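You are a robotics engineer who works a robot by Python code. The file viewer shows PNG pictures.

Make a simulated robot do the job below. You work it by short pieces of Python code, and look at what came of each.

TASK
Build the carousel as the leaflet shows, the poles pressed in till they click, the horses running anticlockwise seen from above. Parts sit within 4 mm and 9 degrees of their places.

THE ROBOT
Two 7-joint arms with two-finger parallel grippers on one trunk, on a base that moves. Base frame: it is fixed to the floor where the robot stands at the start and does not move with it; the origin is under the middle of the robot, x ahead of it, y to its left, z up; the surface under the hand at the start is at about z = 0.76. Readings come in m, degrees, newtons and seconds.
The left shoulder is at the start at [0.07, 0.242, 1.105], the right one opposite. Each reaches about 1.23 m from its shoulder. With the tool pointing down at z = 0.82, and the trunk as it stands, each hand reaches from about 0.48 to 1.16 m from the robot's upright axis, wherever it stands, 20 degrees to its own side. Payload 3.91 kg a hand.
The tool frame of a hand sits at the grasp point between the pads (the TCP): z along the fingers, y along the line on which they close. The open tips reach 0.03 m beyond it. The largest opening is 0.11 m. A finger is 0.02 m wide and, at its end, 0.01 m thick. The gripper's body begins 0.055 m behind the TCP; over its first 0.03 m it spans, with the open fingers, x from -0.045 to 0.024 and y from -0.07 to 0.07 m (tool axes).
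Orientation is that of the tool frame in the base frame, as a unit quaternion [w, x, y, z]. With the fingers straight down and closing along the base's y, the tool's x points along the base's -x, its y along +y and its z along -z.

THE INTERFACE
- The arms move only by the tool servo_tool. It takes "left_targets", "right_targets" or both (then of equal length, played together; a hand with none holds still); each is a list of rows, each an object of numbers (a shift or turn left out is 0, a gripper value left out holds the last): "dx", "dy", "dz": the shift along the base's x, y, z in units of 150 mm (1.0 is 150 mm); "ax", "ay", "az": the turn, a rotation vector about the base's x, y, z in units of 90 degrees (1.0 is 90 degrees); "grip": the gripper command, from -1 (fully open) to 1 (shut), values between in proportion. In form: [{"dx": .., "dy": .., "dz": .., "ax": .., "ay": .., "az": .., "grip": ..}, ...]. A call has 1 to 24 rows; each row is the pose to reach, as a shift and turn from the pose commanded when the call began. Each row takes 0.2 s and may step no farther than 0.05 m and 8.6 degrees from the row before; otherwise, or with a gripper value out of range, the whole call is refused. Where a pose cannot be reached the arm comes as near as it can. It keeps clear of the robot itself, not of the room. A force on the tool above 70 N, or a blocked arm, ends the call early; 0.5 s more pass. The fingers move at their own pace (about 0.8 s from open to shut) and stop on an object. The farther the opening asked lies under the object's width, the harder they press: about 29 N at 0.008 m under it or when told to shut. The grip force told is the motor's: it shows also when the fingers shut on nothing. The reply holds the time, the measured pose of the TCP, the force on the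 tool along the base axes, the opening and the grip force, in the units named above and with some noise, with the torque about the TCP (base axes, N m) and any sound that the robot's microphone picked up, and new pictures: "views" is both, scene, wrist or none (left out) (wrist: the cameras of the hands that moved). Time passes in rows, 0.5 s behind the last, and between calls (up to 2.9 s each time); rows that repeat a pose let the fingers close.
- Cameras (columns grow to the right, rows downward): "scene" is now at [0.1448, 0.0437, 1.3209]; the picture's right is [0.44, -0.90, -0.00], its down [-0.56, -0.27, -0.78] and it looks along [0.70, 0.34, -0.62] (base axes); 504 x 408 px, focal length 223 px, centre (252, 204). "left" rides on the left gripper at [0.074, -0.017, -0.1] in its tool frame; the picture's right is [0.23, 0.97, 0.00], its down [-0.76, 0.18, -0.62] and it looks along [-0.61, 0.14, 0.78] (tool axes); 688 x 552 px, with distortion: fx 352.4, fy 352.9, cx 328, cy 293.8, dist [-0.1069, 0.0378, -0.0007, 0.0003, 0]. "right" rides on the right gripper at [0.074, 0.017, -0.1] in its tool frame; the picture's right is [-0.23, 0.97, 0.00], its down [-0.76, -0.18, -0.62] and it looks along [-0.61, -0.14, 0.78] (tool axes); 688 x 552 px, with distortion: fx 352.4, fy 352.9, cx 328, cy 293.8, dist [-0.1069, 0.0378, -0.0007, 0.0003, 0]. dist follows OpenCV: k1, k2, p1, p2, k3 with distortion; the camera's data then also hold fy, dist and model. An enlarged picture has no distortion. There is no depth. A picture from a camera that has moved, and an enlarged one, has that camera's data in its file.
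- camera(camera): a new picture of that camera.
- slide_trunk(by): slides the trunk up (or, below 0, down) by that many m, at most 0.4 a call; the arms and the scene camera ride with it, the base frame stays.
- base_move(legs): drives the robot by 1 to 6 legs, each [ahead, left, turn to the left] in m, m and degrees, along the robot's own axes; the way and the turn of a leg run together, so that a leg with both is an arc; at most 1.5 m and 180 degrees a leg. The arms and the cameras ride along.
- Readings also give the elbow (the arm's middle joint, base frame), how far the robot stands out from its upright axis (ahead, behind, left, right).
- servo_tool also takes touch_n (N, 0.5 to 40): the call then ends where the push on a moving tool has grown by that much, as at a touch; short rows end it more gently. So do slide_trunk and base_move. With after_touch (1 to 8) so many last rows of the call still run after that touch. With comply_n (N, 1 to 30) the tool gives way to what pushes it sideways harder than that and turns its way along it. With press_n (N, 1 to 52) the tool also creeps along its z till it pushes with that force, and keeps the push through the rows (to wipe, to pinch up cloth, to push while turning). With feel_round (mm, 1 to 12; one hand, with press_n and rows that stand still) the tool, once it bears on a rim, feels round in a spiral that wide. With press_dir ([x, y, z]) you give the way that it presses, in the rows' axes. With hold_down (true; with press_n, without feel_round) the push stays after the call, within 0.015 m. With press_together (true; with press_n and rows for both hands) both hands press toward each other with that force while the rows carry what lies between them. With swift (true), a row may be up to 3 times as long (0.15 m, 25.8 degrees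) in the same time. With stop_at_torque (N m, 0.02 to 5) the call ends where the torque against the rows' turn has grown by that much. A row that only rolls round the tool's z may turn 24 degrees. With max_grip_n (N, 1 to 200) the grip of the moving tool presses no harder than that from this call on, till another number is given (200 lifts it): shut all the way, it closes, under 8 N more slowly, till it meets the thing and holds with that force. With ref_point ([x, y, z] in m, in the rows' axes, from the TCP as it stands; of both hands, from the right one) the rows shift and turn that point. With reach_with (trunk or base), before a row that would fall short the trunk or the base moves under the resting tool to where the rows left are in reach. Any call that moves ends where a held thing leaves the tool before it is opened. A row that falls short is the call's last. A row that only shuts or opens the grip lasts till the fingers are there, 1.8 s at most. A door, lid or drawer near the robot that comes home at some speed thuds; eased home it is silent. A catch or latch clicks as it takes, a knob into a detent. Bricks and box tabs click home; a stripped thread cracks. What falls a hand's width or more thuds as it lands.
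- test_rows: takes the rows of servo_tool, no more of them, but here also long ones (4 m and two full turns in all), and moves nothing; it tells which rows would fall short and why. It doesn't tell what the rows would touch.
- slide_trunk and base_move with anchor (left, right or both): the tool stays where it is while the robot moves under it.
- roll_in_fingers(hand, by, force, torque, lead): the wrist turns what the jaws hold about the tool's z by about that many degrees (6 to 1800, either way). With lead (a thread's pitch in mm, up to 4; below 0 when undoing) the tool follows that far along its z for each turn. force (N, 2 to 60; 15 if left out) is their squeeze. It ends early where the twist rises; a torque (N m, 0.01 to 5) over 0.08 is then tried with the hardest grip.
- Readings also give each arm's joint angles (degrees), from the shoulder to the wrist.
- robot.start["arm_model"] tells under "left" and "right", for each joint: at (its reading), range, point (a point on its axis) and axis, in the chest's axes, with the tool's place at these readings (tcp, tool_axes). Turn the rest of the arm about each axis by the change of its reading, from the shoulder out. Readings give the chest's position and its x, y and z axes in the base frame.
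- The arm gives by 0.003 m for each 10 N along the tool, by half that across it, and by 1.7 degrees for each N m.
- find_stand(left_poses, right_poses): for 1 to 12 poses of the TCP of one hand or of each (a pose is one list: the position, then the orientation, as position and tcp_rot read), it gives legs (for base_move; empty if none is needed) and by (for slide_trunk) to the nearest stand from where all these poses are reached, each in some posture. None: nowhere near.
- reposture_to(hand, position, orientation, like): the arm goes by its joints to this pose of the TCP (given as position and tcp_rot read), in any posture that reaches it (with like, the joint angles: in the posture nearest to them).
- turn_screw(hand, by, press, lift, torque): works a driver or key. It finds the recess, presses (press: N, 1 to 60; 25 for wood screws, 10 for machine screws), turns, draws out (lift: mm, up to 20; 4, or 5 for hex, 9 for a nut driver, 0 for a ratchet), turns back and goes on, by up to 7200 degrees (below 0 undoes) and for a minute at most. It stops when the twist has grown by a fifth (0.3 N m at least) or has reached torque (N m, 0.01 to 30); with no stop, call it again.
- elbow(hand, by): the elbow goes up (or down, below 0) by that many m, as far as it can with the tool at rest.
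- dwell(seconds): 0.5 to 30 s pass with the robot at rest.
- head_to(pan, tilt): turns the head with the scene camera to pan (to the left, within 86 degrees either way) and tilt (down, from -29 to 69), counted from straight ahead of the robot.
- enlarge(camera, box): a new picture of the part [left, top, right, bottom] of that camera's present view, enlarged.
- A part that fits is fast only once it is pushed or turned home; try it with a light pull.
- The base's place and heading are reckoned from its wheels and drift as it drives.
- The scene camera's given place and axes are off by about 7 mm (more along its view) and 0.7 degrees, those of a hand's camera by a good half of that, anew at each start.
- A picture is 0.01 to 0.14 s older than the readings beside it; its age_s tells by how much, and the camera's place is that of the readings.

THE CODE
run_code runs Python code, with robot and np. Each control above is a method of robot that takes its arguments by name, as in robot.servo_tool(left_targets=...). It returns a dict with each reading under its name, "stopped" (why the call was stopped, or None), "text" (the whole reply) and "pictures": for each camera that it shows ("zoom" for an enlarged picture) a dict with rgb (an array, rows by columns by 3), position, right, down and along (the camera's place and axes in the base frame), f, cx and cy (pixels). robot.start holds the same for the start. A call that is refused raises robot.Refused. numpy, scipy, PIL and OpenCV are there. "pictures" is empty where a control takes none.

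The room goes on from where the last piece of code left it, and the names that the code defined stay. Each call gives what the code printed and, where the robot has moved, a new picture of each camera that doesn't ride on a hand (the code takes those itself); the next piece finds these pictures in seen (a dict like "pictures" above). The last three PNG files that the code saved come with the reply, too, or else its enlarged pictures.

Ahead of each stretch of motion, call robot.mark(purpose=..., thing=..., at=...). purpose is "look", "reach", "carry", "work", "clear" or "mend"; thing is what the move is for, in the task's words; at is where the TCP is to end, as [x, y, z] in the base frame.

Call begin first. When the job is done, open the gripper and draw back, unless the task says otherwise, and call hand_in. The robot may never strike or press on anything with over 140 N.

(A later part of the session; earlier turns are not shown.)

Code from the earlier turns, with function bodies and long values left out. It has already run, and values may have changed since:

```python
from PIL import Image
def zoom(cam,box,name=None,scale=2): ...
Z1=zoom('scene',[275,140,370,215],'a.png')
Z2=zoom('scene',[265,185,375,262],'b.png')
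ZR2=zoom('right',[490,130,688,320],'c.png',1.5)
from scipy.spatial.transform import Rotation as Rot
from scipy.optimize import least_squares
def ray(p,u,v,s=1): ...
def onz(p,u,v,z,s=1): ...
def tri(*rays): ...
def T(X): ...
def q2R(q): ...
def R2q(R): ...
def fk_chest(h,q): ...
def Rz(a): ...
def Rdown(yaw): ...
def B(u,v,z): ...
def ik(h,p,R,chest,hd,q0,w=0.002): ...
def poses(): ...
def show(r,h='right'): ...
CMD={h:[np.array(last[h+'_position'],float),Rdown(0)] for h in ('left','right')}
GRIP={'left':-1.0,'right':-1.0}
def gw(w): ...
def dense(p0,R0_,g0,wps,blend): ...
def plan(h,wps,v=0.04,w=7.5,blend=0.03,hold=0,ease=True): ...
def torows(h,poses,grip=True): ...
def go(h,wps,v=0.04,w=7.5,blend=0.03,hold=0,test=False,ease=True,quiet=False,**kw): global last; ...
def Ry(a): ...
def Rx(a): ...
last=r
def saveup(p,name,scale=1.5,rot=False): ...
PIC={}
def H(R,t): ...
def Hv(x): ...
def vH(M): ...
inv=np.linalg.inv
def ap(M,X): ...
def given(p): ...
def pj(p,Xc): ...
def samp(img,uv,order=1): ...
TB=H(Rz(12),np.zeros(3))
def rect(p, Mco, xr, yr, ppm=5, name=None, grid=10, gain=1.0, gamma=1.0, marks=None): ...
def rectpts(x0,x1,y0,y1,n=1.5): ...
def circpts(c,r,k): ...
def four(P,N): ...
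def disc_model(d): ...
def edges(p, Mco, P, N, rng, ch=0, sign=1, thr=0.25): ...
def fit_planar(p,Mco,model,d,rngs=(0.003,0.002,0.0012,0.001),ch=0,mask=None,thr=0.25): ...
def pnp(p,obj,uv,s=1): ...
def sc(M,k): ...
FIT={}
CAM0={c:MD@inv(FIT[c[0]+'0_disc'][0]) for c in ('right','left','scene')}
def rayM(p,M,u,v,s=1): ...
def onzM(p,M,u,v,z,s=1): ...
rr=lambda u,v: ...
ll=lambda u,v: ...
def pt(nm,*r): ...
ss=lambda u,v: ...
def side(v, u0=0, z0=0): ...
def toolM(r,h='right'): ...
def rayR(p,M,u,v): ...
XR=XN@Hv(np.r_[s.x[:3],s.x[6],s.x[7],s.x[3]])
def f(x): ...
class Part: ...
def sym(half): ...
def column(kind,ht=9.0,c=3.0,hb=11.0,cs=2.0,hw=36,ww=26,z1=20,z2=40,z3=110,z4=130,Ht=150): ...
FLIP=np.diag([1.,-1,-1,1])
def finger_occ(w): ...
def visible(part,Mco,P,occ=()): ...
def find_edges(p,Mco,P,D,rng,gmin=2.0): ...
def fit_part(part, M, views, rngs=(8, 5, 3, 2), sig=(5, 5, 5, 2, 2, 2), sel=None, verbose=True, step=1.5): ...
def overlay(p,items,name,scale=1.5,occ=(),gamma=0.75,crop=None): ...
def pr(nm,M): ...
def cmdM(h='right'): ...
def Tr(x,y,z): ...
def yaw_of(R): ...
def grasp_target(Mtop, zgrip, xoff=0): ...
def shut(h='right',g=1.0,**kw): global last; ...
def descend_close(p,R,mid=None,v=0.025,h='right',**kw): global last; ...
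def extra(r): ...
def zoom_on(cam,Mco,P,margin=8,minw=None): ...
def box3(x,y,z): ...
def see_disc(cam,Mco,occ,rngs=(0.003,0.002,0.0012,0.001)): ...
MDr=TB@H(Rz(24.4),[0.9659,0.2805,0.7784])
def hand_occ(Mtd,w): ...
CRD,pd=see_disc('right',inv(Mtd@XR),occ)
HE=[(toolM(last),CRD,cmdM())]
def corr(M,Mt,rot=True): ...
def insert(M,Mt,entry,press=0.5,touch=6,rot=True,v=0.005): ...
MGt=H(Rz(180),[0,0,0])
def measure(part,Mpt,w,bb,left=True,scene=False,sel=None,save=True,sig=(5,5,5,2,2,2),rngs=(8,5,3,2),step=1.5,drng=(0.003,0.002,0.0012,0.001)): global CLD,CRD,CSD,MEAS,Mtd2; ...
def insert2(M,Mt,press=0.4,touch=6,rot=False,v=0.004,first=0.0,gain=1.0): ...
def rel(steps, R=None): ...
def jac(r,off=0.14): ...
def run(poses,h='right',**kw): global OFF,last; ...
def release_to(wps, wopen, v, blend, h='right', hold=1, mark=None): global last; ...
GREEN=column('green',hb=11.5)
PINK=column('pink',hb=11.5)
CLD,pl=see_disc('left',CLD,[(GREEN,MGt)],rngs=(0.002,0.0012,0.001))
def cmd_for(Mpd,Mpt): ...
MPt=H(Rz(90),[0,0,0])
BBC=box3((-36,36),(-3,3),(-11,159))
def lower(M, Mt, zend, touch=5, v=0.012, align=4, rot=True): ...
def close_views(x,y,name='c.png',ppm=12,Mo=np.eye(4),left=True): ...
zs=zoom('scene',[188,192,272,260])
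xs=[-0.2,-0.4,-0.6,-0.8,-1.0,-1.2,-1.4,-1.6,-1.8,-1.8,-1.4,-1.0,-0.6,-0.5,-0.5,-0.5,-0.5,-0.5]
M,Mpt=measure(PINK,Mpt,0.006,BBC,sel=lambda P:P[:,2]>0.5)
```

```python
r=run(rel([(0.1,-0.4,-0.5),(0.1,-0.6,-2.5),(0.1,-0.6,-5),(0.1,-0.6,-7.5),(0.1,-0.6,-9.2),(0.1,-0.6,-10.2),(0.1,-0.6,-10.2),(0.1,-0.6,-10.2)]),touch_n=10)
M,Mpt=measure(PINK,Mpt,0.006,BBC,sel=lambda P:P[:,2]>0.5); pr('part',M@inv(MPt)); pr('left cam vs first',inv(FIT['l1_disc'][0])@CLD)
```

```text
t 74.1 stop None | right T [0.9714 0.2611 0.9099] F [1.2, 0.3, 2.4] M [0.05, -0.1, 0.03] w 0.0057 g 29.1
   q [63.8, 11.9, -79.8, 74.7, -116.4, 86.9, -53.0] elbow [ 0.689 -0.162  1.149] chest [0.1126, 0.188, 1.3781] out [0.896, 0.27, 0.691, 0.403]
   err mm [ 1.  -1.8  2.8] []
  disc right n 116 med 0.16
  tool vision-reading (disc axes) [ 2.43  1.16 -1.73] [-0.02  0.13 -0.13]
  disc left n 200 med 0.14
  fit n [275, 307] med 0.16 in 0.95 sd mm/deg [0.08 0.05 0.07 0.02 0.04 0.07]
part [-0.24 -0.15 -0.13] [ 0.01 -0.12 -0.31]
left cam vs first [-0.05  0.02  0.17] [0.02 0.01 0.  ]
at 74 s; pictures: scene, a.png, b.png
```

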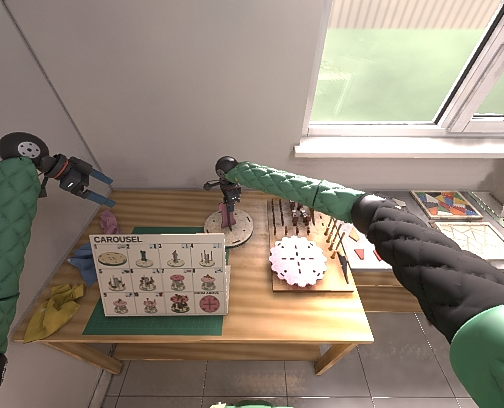

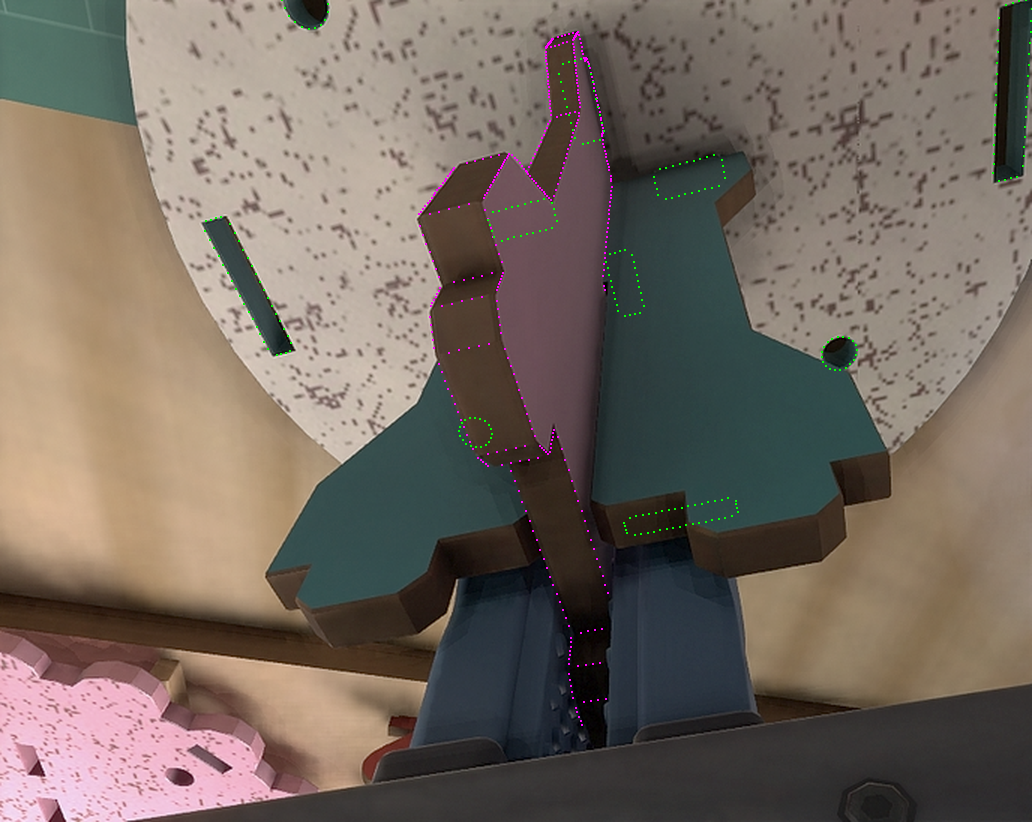

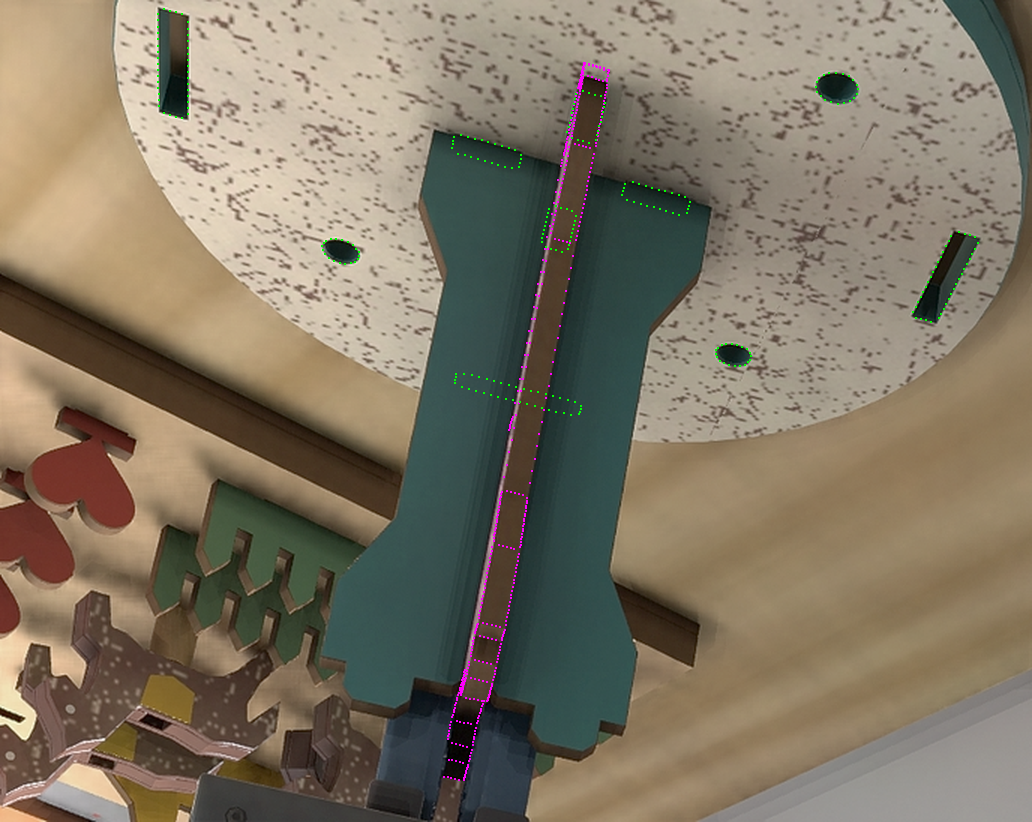

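```python
PLACED=[(GREEN,MGt),(PINK,MPt)]
p0=CMD['right'][0].copy()
robot.mark(purpose='clear',thing='pink column plate',at=(p0+[0,0,0.1]).tolist())
pg=B(0.921,-0.160,0.992)
r=release_to([(p0+[0,0,0.065],None),(p0+[0,0,0.125],None),(pg+[0,0,0.04],Rdown(12),0.028),(pg,None)],0.022,v=[0.03,0.04,0.045,0.025],blend=[0,0.05,0.035],mark=dict(purpose='reach',thing='pole',at=(pg-[0,0,0.072]).tolist()))
PIC['p1_r']=zoom('right',[220,0,440,300],'a.png',1.5)
PIC['p1_s']=zoom('scene',[300,195,384,280],'b.png',2)
PIC['p1_l']=zoom('left',[215,85,375,290],'c.png',1.5)
```

```text
opened 0.0216 [-0.4, 1.0, 0.3] None []
t 79.6 stop None | right T [ 0.9246 -0.1602  0.9937] F [0.7, 0.3, 0.5] M [0.0, 0.01, -0.02] w 0.0274 g 0.1
   q [67.1, 52.5, -79.0, 98.8, -105.1, 84.3, -134.5] elbow [ 0.542 -0.493  1.243] chest [0.1137, 0.1841, 1.378] out [0.844, 0.27, 0.688, 0.739]
   err mm [3.6 0.5 1.7] deg [ 0.13 -0.1   0.29]
   >> ["right joints allow a turn about the tool's z of: [320.0, -30.0]"]
at 80 s; pictures: scene, a.png, b.png, c.png
```

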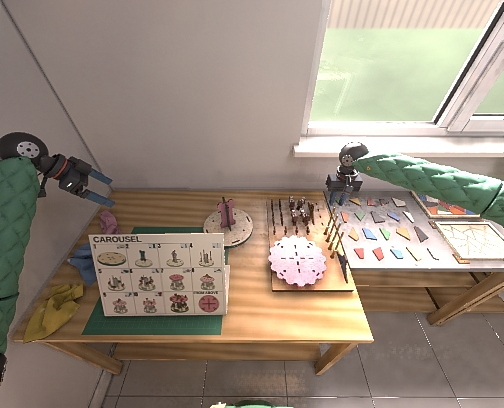

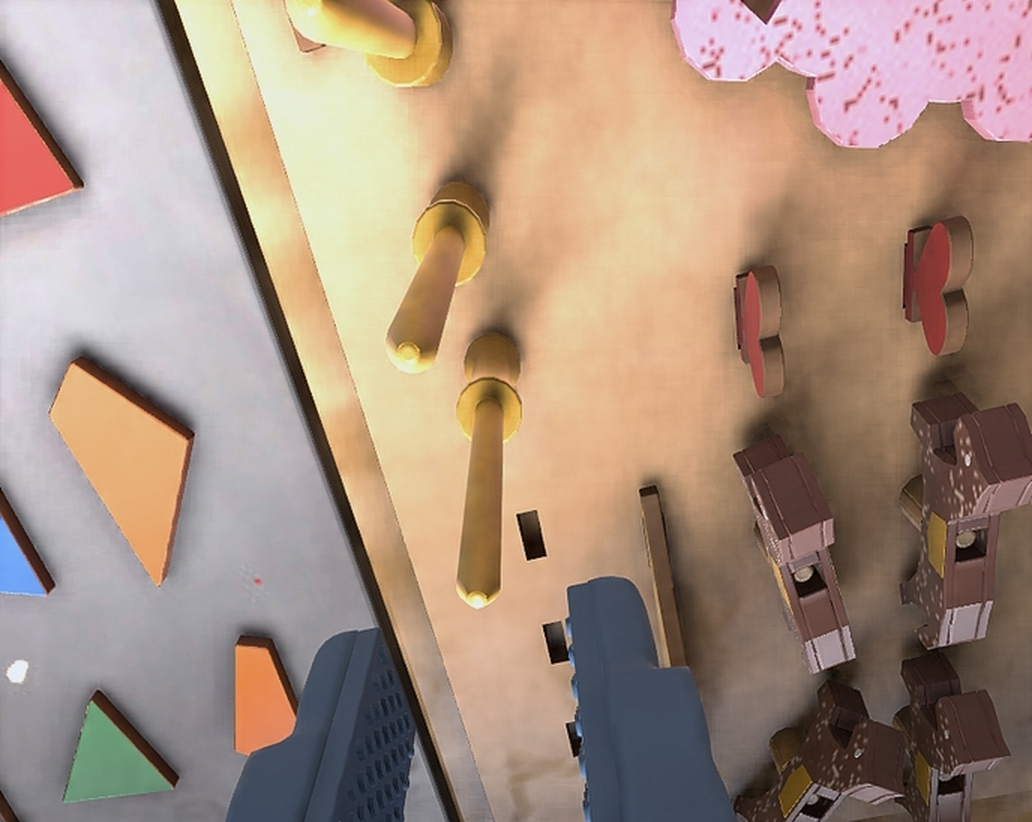

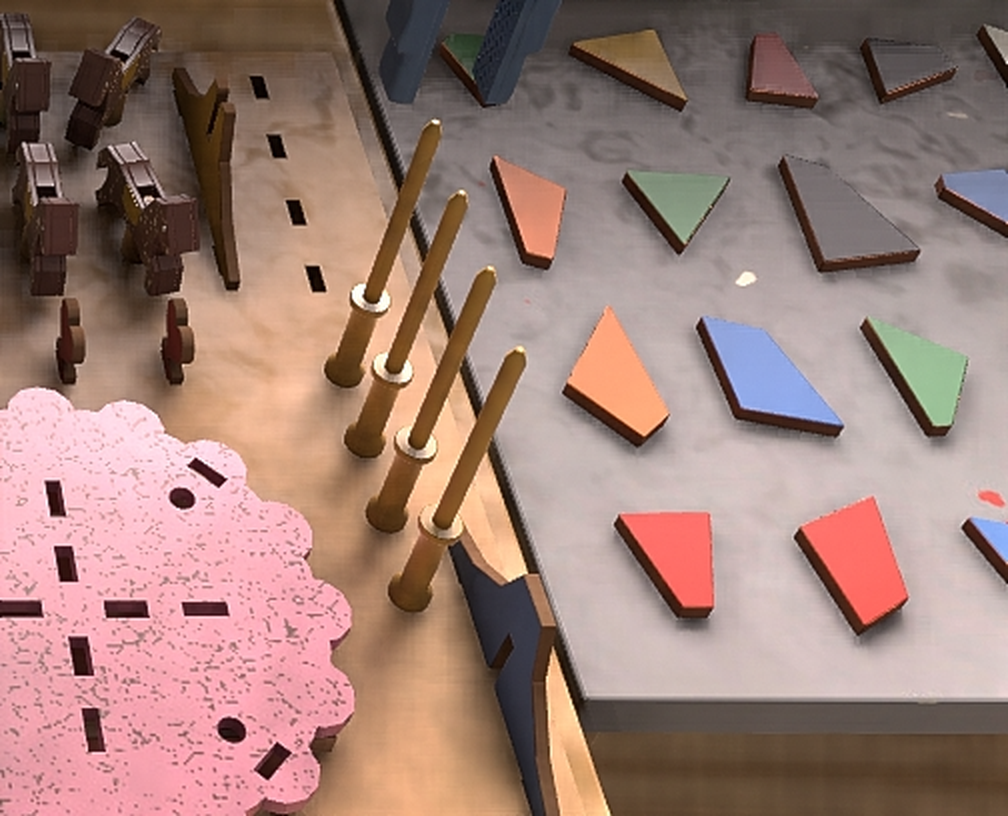

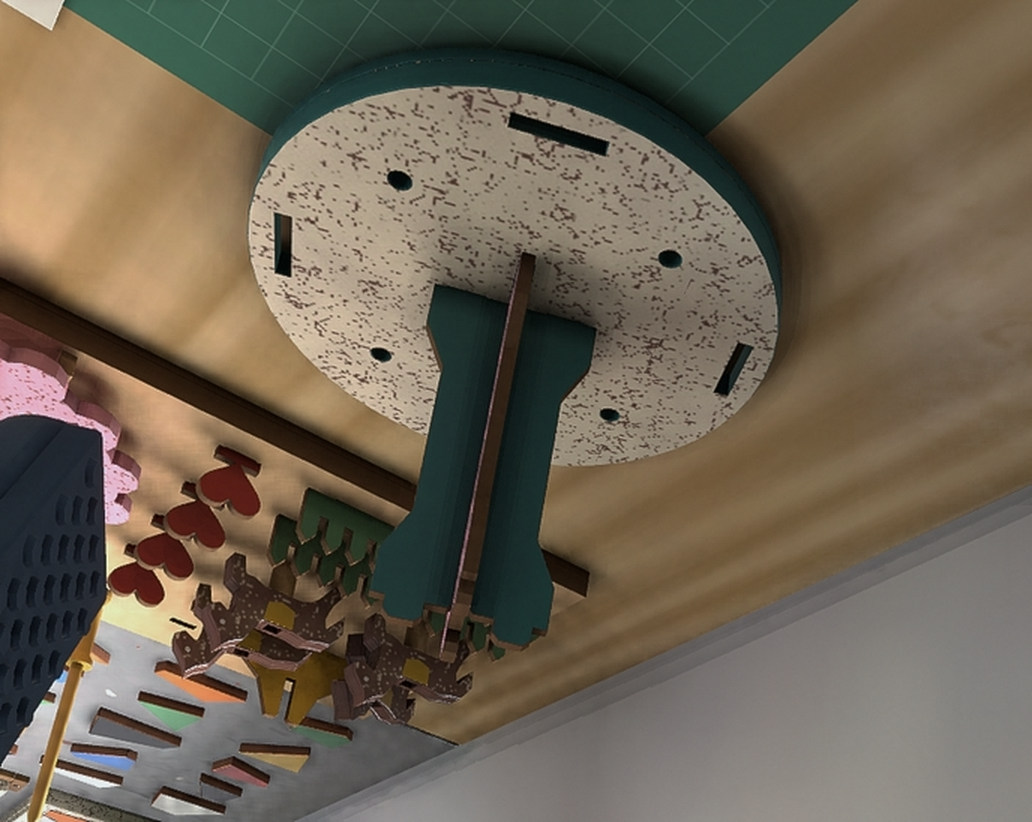

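```python
def refit_he():
    def f(x):
        MD_=MDr@Hv(x[:6]); X=H(Rot.from_rotvec(x[9:12]).as_matrix(),x[6:9])@XR; o=[]
        for Mt,C,_ in HE:
            e=vH(inv(Mt)@MD_@inv(C)@inv(X)); o+=list(e[:3]/0.0006)+list(e[3:]/0.002)
        return np.r_[o,x[6:9]/0.0007,x[9:12]/0.002,x[3:5]/0.001]
    s=least_squares(f,np.zeros(12),loss='soft_l1'); print('disc',(s.x[:3]*1000).round(2),np.degrees(s.x[3:6]).round(2),'cam',(s.x[6:9]*1000).round(2),np.degrees(s.x[9:]).round(2),'rms',np.sqrt((s.fun**2).mean()).round(2)); return s.x
x=refit_he()
MDr=MDr@Hv(x[:6]); print(vH(inv(TB)@MDr))
OFF=np.zeros(3); BIAS=np.zeros(3)
CMD['right'][0]=CMD['right'][0]+np.array([2.8,0,1.7])/1000
def face_plane(P,cpos):
    d=cpos-P; d[2]=0; d/=np.linalg.norm(d); ex=np.cross([0,0,1.],d); return H(np.array([ex,[0,0,1.],d]).T,[P[0],P[1],0])
Ps=B(0.9192,-0.162,0.778)
I1=rect(PIC['s0_tray'],inv(CAM0['scene'])@face_plane(Ps,CAM0['scene'][:3,3]),(-25,25),(765,955),5,grid=10,gamma=0.7)
Pz=tri(ray(Z1,946,450,2),ray(ZR2,540,130,1.5))[0]; Pz=onz(Z2,775,385,0.785,2)
I2=rect(Z2,inv(given(Z2))@face_plane(Pz,given(Z2)[:3,3]),(-25,25),(770,960),5,grid=10,gamma=0.7)
I=Image.new('RGB',(500,950)); I.paste(I1,(0,0)); I.paste(I2,(250,0)); I.save('a.png')
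```

```text
disc [-1.87 -0.74  1.52] [-0.01 -0.01  0.12] cam [ 0.15  0.26 -0.  ] [ 0.16 -0.03  0.  ] rms 0.88
[ 0.9645  0.2791  0.7799 -0.0001 -0.0002  0.428 ]
at 80 s; pictures: a.png
```

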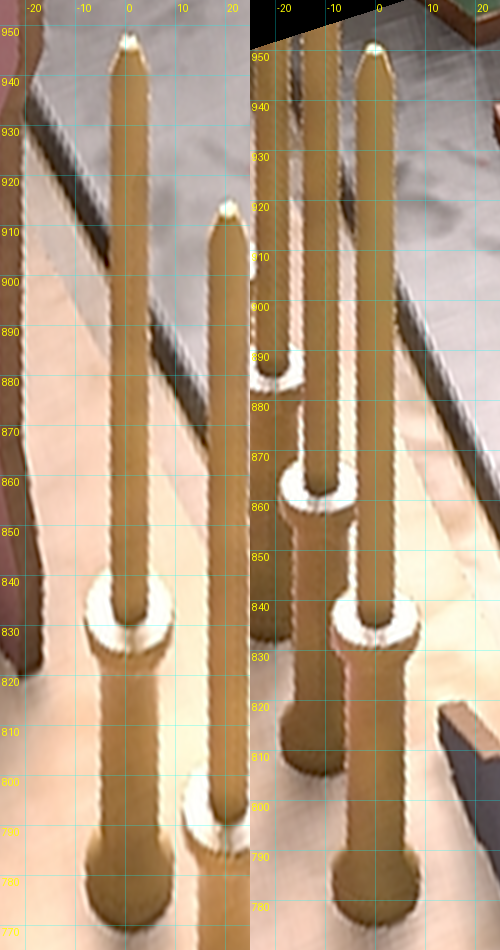

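```python
class Rev:
    def __init__(s,prof,circles,lines): s.prof=np.array(prof,float); s.circles=circles; s.lines=lines; s.c=np.array([0.1,0,0.3])
    def samples(s,step=1.5):
        c=s.c*1000; d=np.hypot(c[0],c[1]); a0=np.arctan2(c[1],c[0]); P=[];D=[]
        for r,z0,z1 in s.lines:
            if d<=r*1.05: continue
            for sg in (1,-1):
                a=a0+sg*np.arccos(r/d)
                for z in np.linspace(z0,z1,max(3,int((z1-z0)/(2*step)))): P.append((r*np.cos(a),r*np.sin(a),z)); D.append((0,0,1))
        for r,z,aa in s.circles:
            n=max(8,int(2*np.pi*r/step*1.5))
            for a in np.arange(n)*2*np.pi/n-np.pi:
                if aa[0]<=abs(np.degrees(a))<=aa[1]: P.append((r*np.cos(a+a0),r*np.sin(a+a0),z)); D.append((-np.sin(a+a0),np.cos(a+a0),0))
        return np.array(P)/1000,np.array(D,float)
    def blocks(s,c,P):
        c=c*1000; P=P*1000; d=c-P; d/=np.linalg.norm(d,axis=1)[:,None]; R=s.prof[:,0].max()
        a=d[:,0]**2+d[:,1]**2+1e-9; b=P[:,0]*d[:,0]+P[:,1]*d[:,1]; q=b*b-a*(P[:,0]**2+P[:,1]**2-R*R); m=q>0; out=np.zeros(len(P),bool)
        ta=np.maximum((-b-np.sqrt(abs(q)))/a,0.2); tb=np.minimum((-b+np.sqrt(abs(q)))/a,600); m&=tb>ta
        if m.any():
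            t=ta[m,None]+(tb-ta)[m,None]*np.linspace(0,1,120); X=P[m,None]+d[m,None]*t[...,None]
            out[m]=(np.hypot(X[...,0],X[...,1])<np.interp(X[...,2],s.prof[:,1],s.prof[:,0],left=0,right=0)-0.15).any(1)
        return out
def pole(zc=55.,zt=168.,pegr=4.5,pegl=12.):
    prof=[(pegr-1.5,-pegl),(pegr,-pegl+3),(pegr,-0.01),(9,0),(9,2),(6,5),(6,zc-6),(9,zc-2),(9,zc),(4,zc+0.01),(4,zt-7),(1.5,zt)]
    return Rev(prof,[(9,zc,(0,180)),(9,0,(0,85)),(1.5,zt,(95,180))],[(6,8,zc-8),(4,zc+2,zt-8),(pegr,-pegl+3.5,-1)])
POLE=pole()
def fit_part(part,M,views,rngs=(8,5,3,2),sig=(5,5,5,2,2,2),sel=None,verbose=True,step=1.5):
    M0=M.copy(); sig=np.r_[np.array(sig[:3])/1000,np.radians(sig[3:])]
    for rng in rngs:
        obs=[]
        for p,Mc,occ in views:
            part.c=inv(Mc@M)[:3,3]; P,D=part.samples(step)
            if sel is not None: m=sel(P*1000); P=P[m]; D=D[m]
            v=visible(part,Mc@M,P,[(o,Mc@Mo) for o,Mo in occ]); e,n,ok,w=find_edges(p,Mc@M,P,D,rng); ok&=v; obs.append((p,Mc,P[ok],e[ok],n[ok],w[ok]))
        def f(x):
            Mx=M@Hv(x); return np.concatenate([((pj(p,ap(Mc@Mx,Q))-e)*n).sum(1)*w for p,Mc,Q,e,n,w in obs])
        fs=max(0.4,rng/6)
        def g(x):
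            r=f(x); r=np.sign(r)*fs*np.sqrt(np.log1p((r/fs)**2)); return np.r_[r,2*vH(inv(M0)@M@Hv(x))/sig]
        s=least_squares(g,np.zeros(6),x_scale=[1e-3]*3+[1e-2]*3); r=f(s.x); M=M@Hv(s.x)
    if verbose: print('  fit n',[len(o[2]) for o in obs],'med',np.median(abs(r)).round(2),'in',(abs(r)<1).mean().round(2),'sd mm/deg',(np.sqrt(np.diag(inv(s.jac.T@s.jac)))*[1000,1000,1000,57,57,57]).round(2))
    return M
_ov=overlay
def overlay(p,items,name,**kw):
    for it in items:
        if not isinstance(it[0],np.ndarray): it[0].c=inv(it[1])[:3,3]
    _ov(p,items,name,**kw)
BBP=box3((-9,9),(-9,9),(-12,168))
occ=[(o,np.eye(4)) for o in finger_occ(0.028)]
Mp=inv(toolM(last))@TB@H(Rz(180),[0.921,-0.161,0.778])
pa=zoom_on('right',inv(XR)@Mp,BBP,12)
Mp=fit_part(POLE,Mp,[(pa,inv(XR),occ)],sel=lambda P:P[:,2]>=0,rngs=(25,16,10,6,3,2),sig=(5,5,1,1,1,.1)); pr('top in tool',Mp@Tr(0,0,168)@FLIP); pr('foot',inv(TB)@toolM(last)@Mp@H(Rz(180),[0,0,0]))
overlay(pa,[(POLE,inv(XR)@Mp)],'a.png')
```

```text
fit n [158] med 0.33 in 0.97 sd mm/deg [0.09 0.06 0.44 0.03 0.06 0.05]
top in tool [ 2.28 -1.67 48.05] [0.01 0.05 0.29]
foot [ 922.66 -161.56  777.64] [ 0.09 -0.08  0.  ]
at 80 s; pictures: a.png
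```

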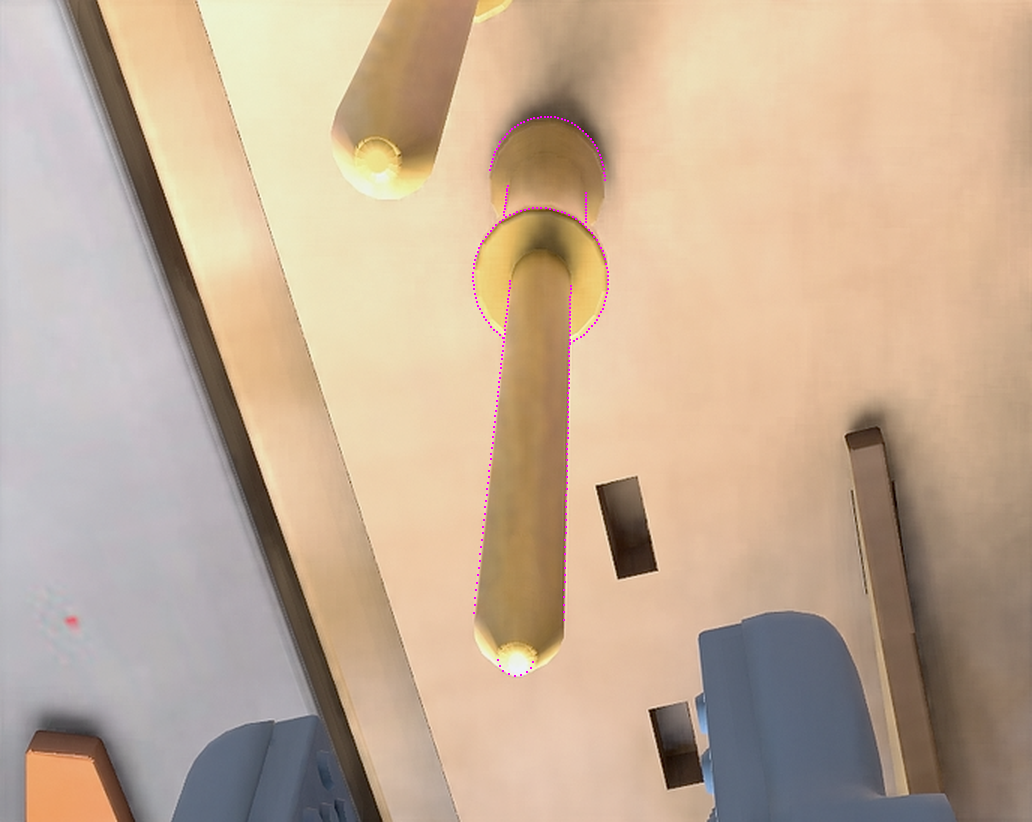

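```python
def resync(g=0.4,h='right'):
    e=np.array(last[h+'_position'])-CMD[h][0]; CMD[h][0]=CMD[h][0]+g*e
def Dp(x,y,z): return ap(MDr,np.array([x,y,z])/1000)
def pick_pole(Mp):
    W=cmdM()@Mp@Tr(0,0,110+28); R=CMD['right'][1]; p=W[:3,3].copy()
    robot.mark(purpose='reach',thing='pole',at=p.tolist())
    r=descend_close(p,R,mid=p+[0,0,0.062]); assert r['stopped'] is None and 0.005<r['right_width']<0.009
    return Tr(0,0,138)@FLIP
def carry_pole(hx,hy,via):
    p0,R=CMD['right']; ph=Dp(hx,hy,25+138)
    wps=[(p0+[0,0,0.03],None),(p0+[0,0,0.115],None)]+[(B(u,v,p0[2]+0.11),None) for u,v in via]+[(ph+[0,0,0.05],None),(ph,None)]
    robot.mark(purpose='carry',thing='pole',at=(ph-[0,0,0.025]).tolist())
    r=go('right',wps,v=[0.015,0.035]+[0.04]*(len(via)+1)+[0.025],blend=[0,0.05]+[0.07]*len(via)+[0.035],hold=1); assert r['stopped'] is None; resync()
hs=78/2**.5
Mpt=pick_pole(Mp)
carry_pole(hs,hs,[(1.055,0.27)])
M,Mpt=measure(POLE,Mpt,0.008,BBP,drng=(0.004,0.002,0.0012,0.001),rngs=(12,8,5,3,2),sig=(5,5,2,1,1,.1),sel=lambda P:P[:,2]>=0); print('foot',(M[:3,3]*1000-[hs,hs,0]).round(2),'tilt',np.degrees(M[:2,2]).round(2)); pr('in tool',Mpt@FLIP)
zl=zoom_on('left',CLD@M,box3((-9,9),(-9,9),(-25,60))); rect(zl,CLD@face_plane(M[:3,3],inv(CLD)[:3,3]),(-20,20),(-8,90),9,'c.png',grid=5,gamma=0.6)
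```

```text
t 81.7 stop None | right T [ 0.9193 -0.1624  0.9145] F [0.9, -0.1, 0.2] M [-0.08, 0.0, 0.0] w 0.0071 g 29.1
   q [62.7, 50.9, -80.8, 95.4, -108.6, 79.2, -135.2] elbow [ 0.54  -0.481  1.214] chest [0.1137, 0.1841, 1.3779] out [0.843, 0.27, 0.688, 0.728]
   err mm [-2.  -0.6 -1.1] ["right joints allow a turn about the tool's z of: [340.0, -30.0]"]
t 87.0 stop None | right T [0.991  0.3533 0.9428] F [0.8, -0.1, 0.1] M [-0.02, 0.04, -0.03] w 0.0071 g 28.6
   q [69.7, 2.8, -84.3, 65.0, -110.6, 85.0, -118.1] elbow [ 0.717 -0.074  1.194] chest [0.1134, 0.1905, 1.3775] out [0.912, 0.27, 0.692, 0.315]
   err mm [-1.   1.  -0.1] deg [0.11 0.01 0.29]
   >> ["right joints allow a turn about the tool's z of: [310.0, -50.0]"]
  disc right n 104 med 0.18
  tool vision-reading (disc axes) [-0.35 -0.02 -0.54] [-0.21  0.08  0.02]
  disc left n 198 med 0.13
  fit n [128, 125] med 0.39 in 0.86 sd mm/deg [0.09 0.08 0.12 0.05 0.1  0.05]
foot [ 1.12  0.47 26.25] tilt [-0.09  0.11]
in tool [ -1.84   0.17 136.09] [-0.05 -0.11  0.  ]
at 87 s; pictures: scene, a.png, b.png, c.png
```

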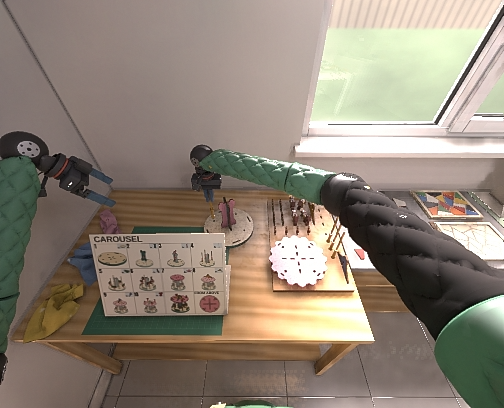

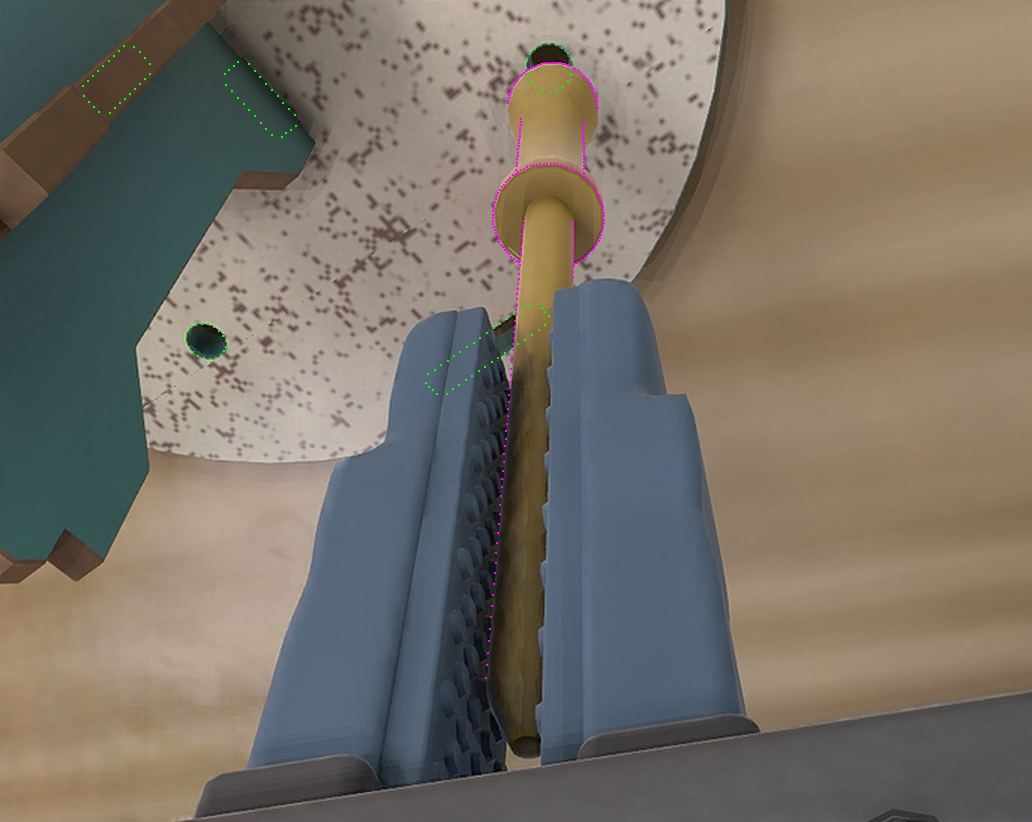

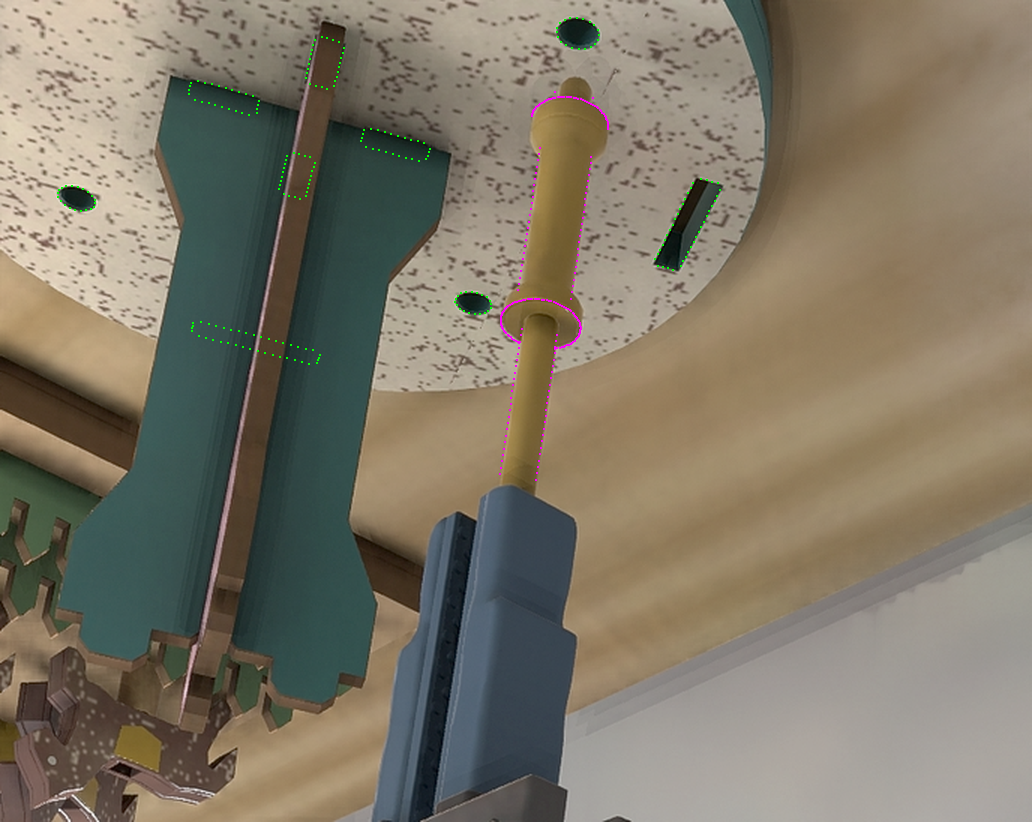

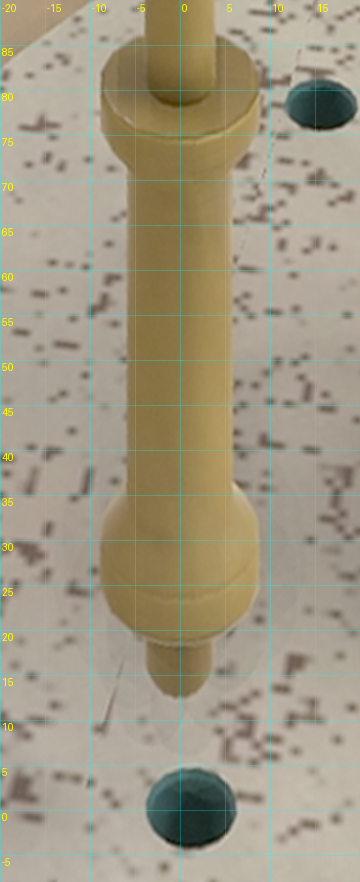

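```python
def press_pole(M,hx,hy,force=22,over=7):
    Mt=H(M[:3,:3],np.array([hx,hy,0])/1000); p,R=corr(M,Mt); up=np.array([0,0,1e-3]); g=1.0
    h0=M[2,3]*1000
    zs=[h0-4,h0-8,14,10,6,3,1,-1,-3,-5,-over,-over,-over]
    robot.mark(purpose='work',thing='pole',at=p.tolist())
    return run([(p+z*up,R,g) for z in zs],touch_n=force)
def pole_state(hx,hy,save=True):
    global Mpt
    M,Mpt=measure(POLE,Mpt,0.008,BBP,rngs=(10,6,3,2),sig=(5,5,3,1,1,.1),sel=lambda P:P[:,2]>=0,save=save); print('foot',(M[:3,3]*1000-[hx,hy,0]).round(2),'tilt',np.degrees(M[:2,2]).round(2)); pr('in tool',Mpt@FLIP); return M
r=press_pole(M,hs,hs)
M=pole_state(hs,hs)
```

```text
t 89.8 stop None | right T [0.9904 0.351  0.9165] F [-2.2, 1.0, 16.3] M [-0.05, 0.18, -0.02] w 0.0071 g 28.8
   q [68.5, 2.3, -85.2, 63.0, -111.1, 83.2, -119.2] elbow [ 0.714 -0.066  1.183] chest [0.1115, 0.1881, 1.3772] out [0.912, 0.27, 0.691, 0.314]
   err mm [-0.1 -0.7  6.9] ['heard: snap']
  disc right n 99 med 0.19
  tool vision-reading (disc axes) [-0.03  1.09 -0.  ] [-0.18  0.03  0.02]
  disc left n 180 med 0.12
  fit n [131, 125] med 0.36 in 0.87 sd mm/deg [0.09 0.07 0.12 0.05 0.09 0.05]
foot [-0.08 -0.12  0.36] tilt [-0.01  0.16]
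in tool [ -1.95   0.08 136.21] [ 0.08 -0.14  0.  ]
at 90 s; pictures: scene, a.png, b.png
```

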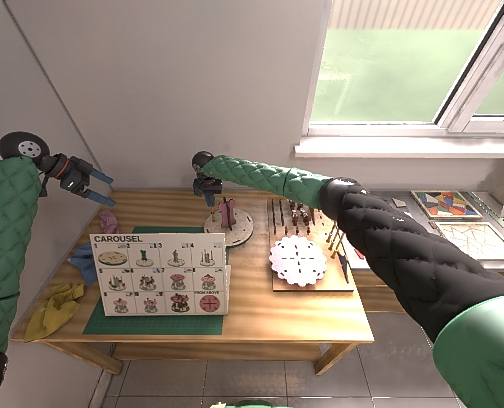

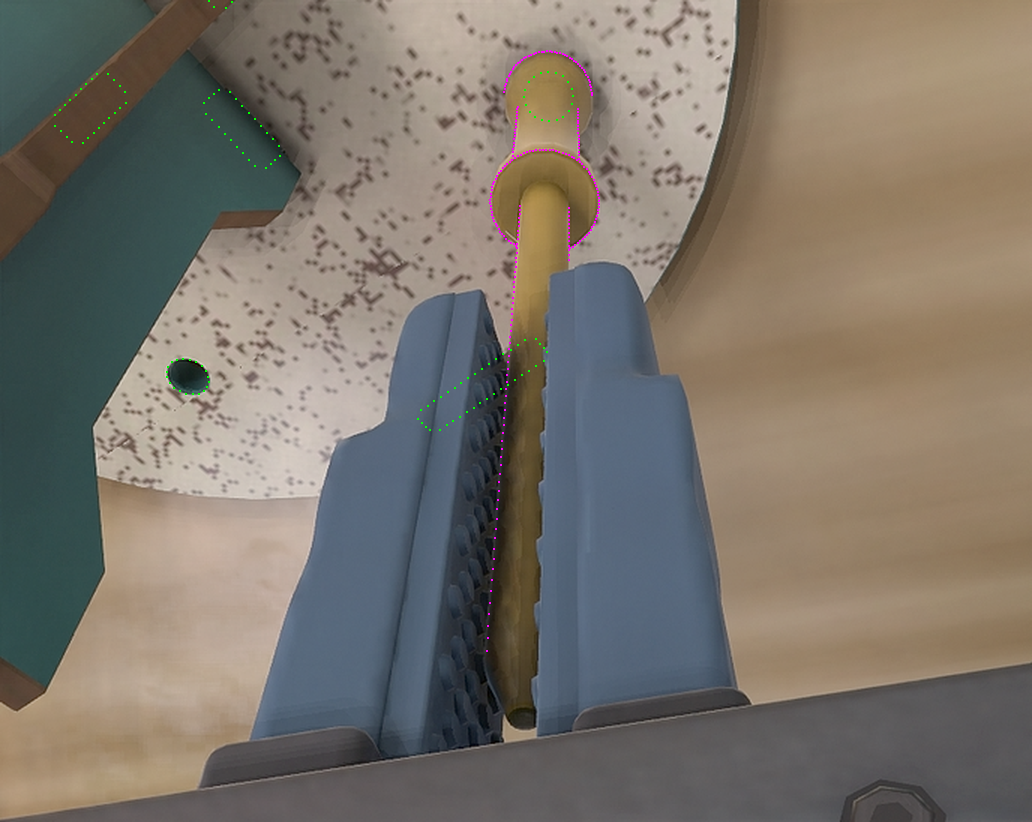

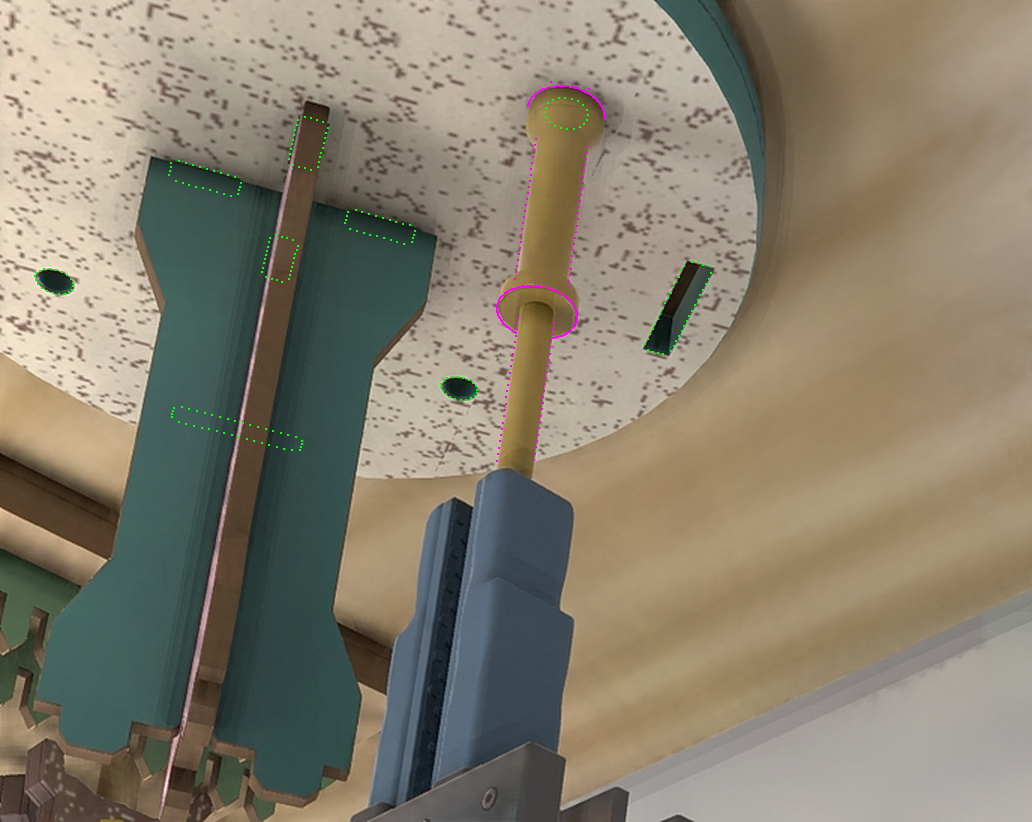

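```python
def pull_test(over):
    r=run(rel([(0,0,over*0.5),(0,0,over),(0,0,over+1.2),(0,0,over+1.2),(0,0,over+1.2),(0,0,over+1.2)])); print([l for l in r['text'].split('\n') if 'mean' in l]); return r
r=pull_test(7)
M=pole_state(hs,hs,save=False); pr('left cam vs first',inv(FIT['l1_disc'][0])@CLD)
```

```text
t 91.1 stop None | right T [0.9892 0.3511 0.9179] F [0.1, 2.5, -2.1] M [0.13, -0.04, -0.02] w 0.0071 g 28.4
   q [68.6, 2.7, -85.2, 64.0, -111.2, 83.1, -118.6] elbow [ 0.712 -0.073  1.182] chest [0.1138, 0.1897, 1.377] out [0.911, 0.27, 0.692, 0.315]
   err mm [-1.3 -0.9  0.1] []
['left_mean force: [0.1, -0.06, 0.05]', 'right_mean force: [0.24, 2.93, -1.47]']
  disc right n 100 med 0.22
  tool vision-reading (disc axes) [ 0.79  0.73 -1.42] [-0.3   0.2   0.06]
  disc left n 180 med 0.12
  fit n [131, 125] med 0.34 in 0.85 sd mm/deg [0.08 0.07 0.12 0.05 0.09 0.05]
foot [-0.03 -0.08  0.34] tilt [-0.19  0.14]
in tool [ -1.96   0.26 136.22] [-0.08 -0.16 -0.  ]
left cam vs first [-0.33 -0.07  0.4 ] [ 0.15 -0.14  0.01]
at 91 s; pictures: scene, 222_zoom.png, 223_zoom.png, 224_zoom.png
```

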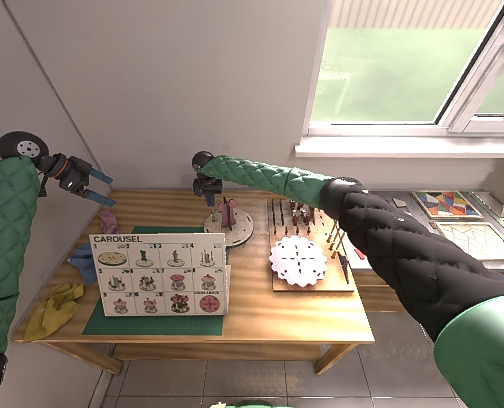

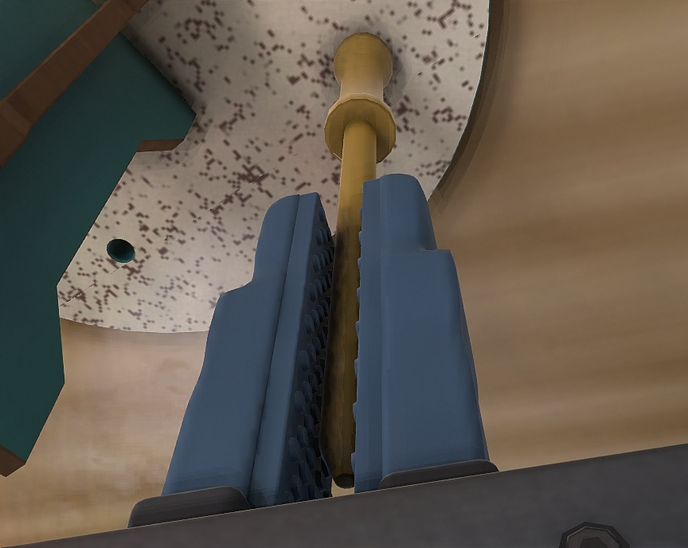

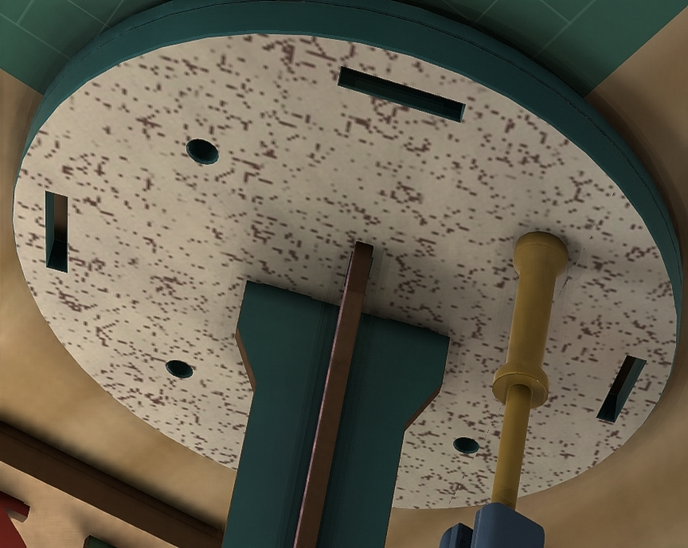

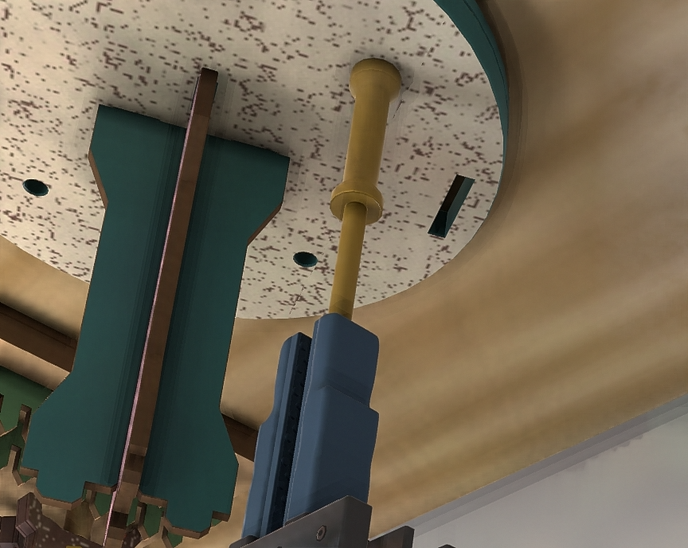

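```python
def release_to(wps,wopen,v,blend,h='right',hold=1,mark=None,dz=0.0,w=7.5):
    global last
    p,R=CMD[h]; rows=[dict(grip=gw(wopen))] if dz==0 else [dict(dz=dz/150),dict(dz=dz/150,grip=gw(wopen))]
    r=robot.servo_tool(**{h+'_targets':rows}); GRIP[h]=gw(wopen); last=r; CMD[h][0]=p+[0,0,dz/1000]
    print('opened',r[h+'_width'],r[h+'_contact_force'],r['stopped'],[e for e in extra(r) if 'allow a turn' not in e])
    if mark: robot.mark(**mark)
    r=go(h,wps,v=v,w=w,blend=blend,hold=hold); assert r['stopped'] is None; resync(0.5); return r
def to_pole(u,v=-0.1616):
    p0=CMD['right'][0].copy(); pg=B(u,v,0.993)
    robot.mark(purpose='clear',thing='pole',at=(p0+[0,0,0.1]).tolist())
    release_to([(p0+[0,0,0.07],None),(p0+[0,0,0.11],None),(pg+[0,0,0.033],Rdown(12),0.028),(pg,None)],0.028,v=[0.03,0.04,0.045,0.025],blend=[0,0.04,0.03],dz=-1.2,mark=dict(purpose='reach',thing='pole',at=(pg-[0,0,0.077]).tolist()))
    occ=[(o,np.eye(4)) for o in finger_occ(0.028)]
    Mp=inv(toolM(last))@TB@H(Rz(180),[u,v,0.778]); pa=zoom_on('right',inv(XR)@Mp,BBP,12)
    Mp=fit_part(POLE,Mp,[(pa,inv(XR),occ)],sel=lambda P:P[:,2]>=0,rngs=(25,16,10,6,3,2),sig=(5,5,1,1,1,.1)); pr('top in tool',Mp@Tr(0,0,168)@FLIP); pr('foot',inv(TB)@toolM(last)@Mp@H(Rz(180),[0,0,0]))
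    overlay(pa,[(POLE,inv(XR)@Mp)],'c.png'); return Mp
PLACED.append((pole(),Tr(hs,hs,0)))
Mp=to_pole(0.8846)
```

```text
opened 0.0283 [-0.3, 0.3, -0.9] None []
t 96.4 stop None | right T [ 0.8845 -0.1611  0.9938] F [-0.4, 0.4, 0.1] M [-0.02, -0.02, -0.01] w 0.0283 g 0.0
   q [65.6, 55.5, -78.6, 104.4, -105.6, 84.3, -131.9] elbow [ 0.516 -0.512  1.246] chest [0.1135, 0.1834, 1.3768] out [0.805, 0.27, 0.688, 0.756]
   err mm [-0.2  0.4  0.8] deg [0.23 0.02 0.29]
   >> ["right joints allow a turn about the tool's z of: [310.0, -40.0]"]
  fit n [157] med 0.35 in 0.99 sd mm/deg [0.09 0.06 0.45 0.03 0.07 0.05]
top in tool [ 2.86 -1.04 48.17] [ 0.14 -0.05  0.29]
foot [ 881.91 -161.71  777.62] [ 0.09 -0.07  0.  ]
at 96 s; pictures: scene, c.png
```

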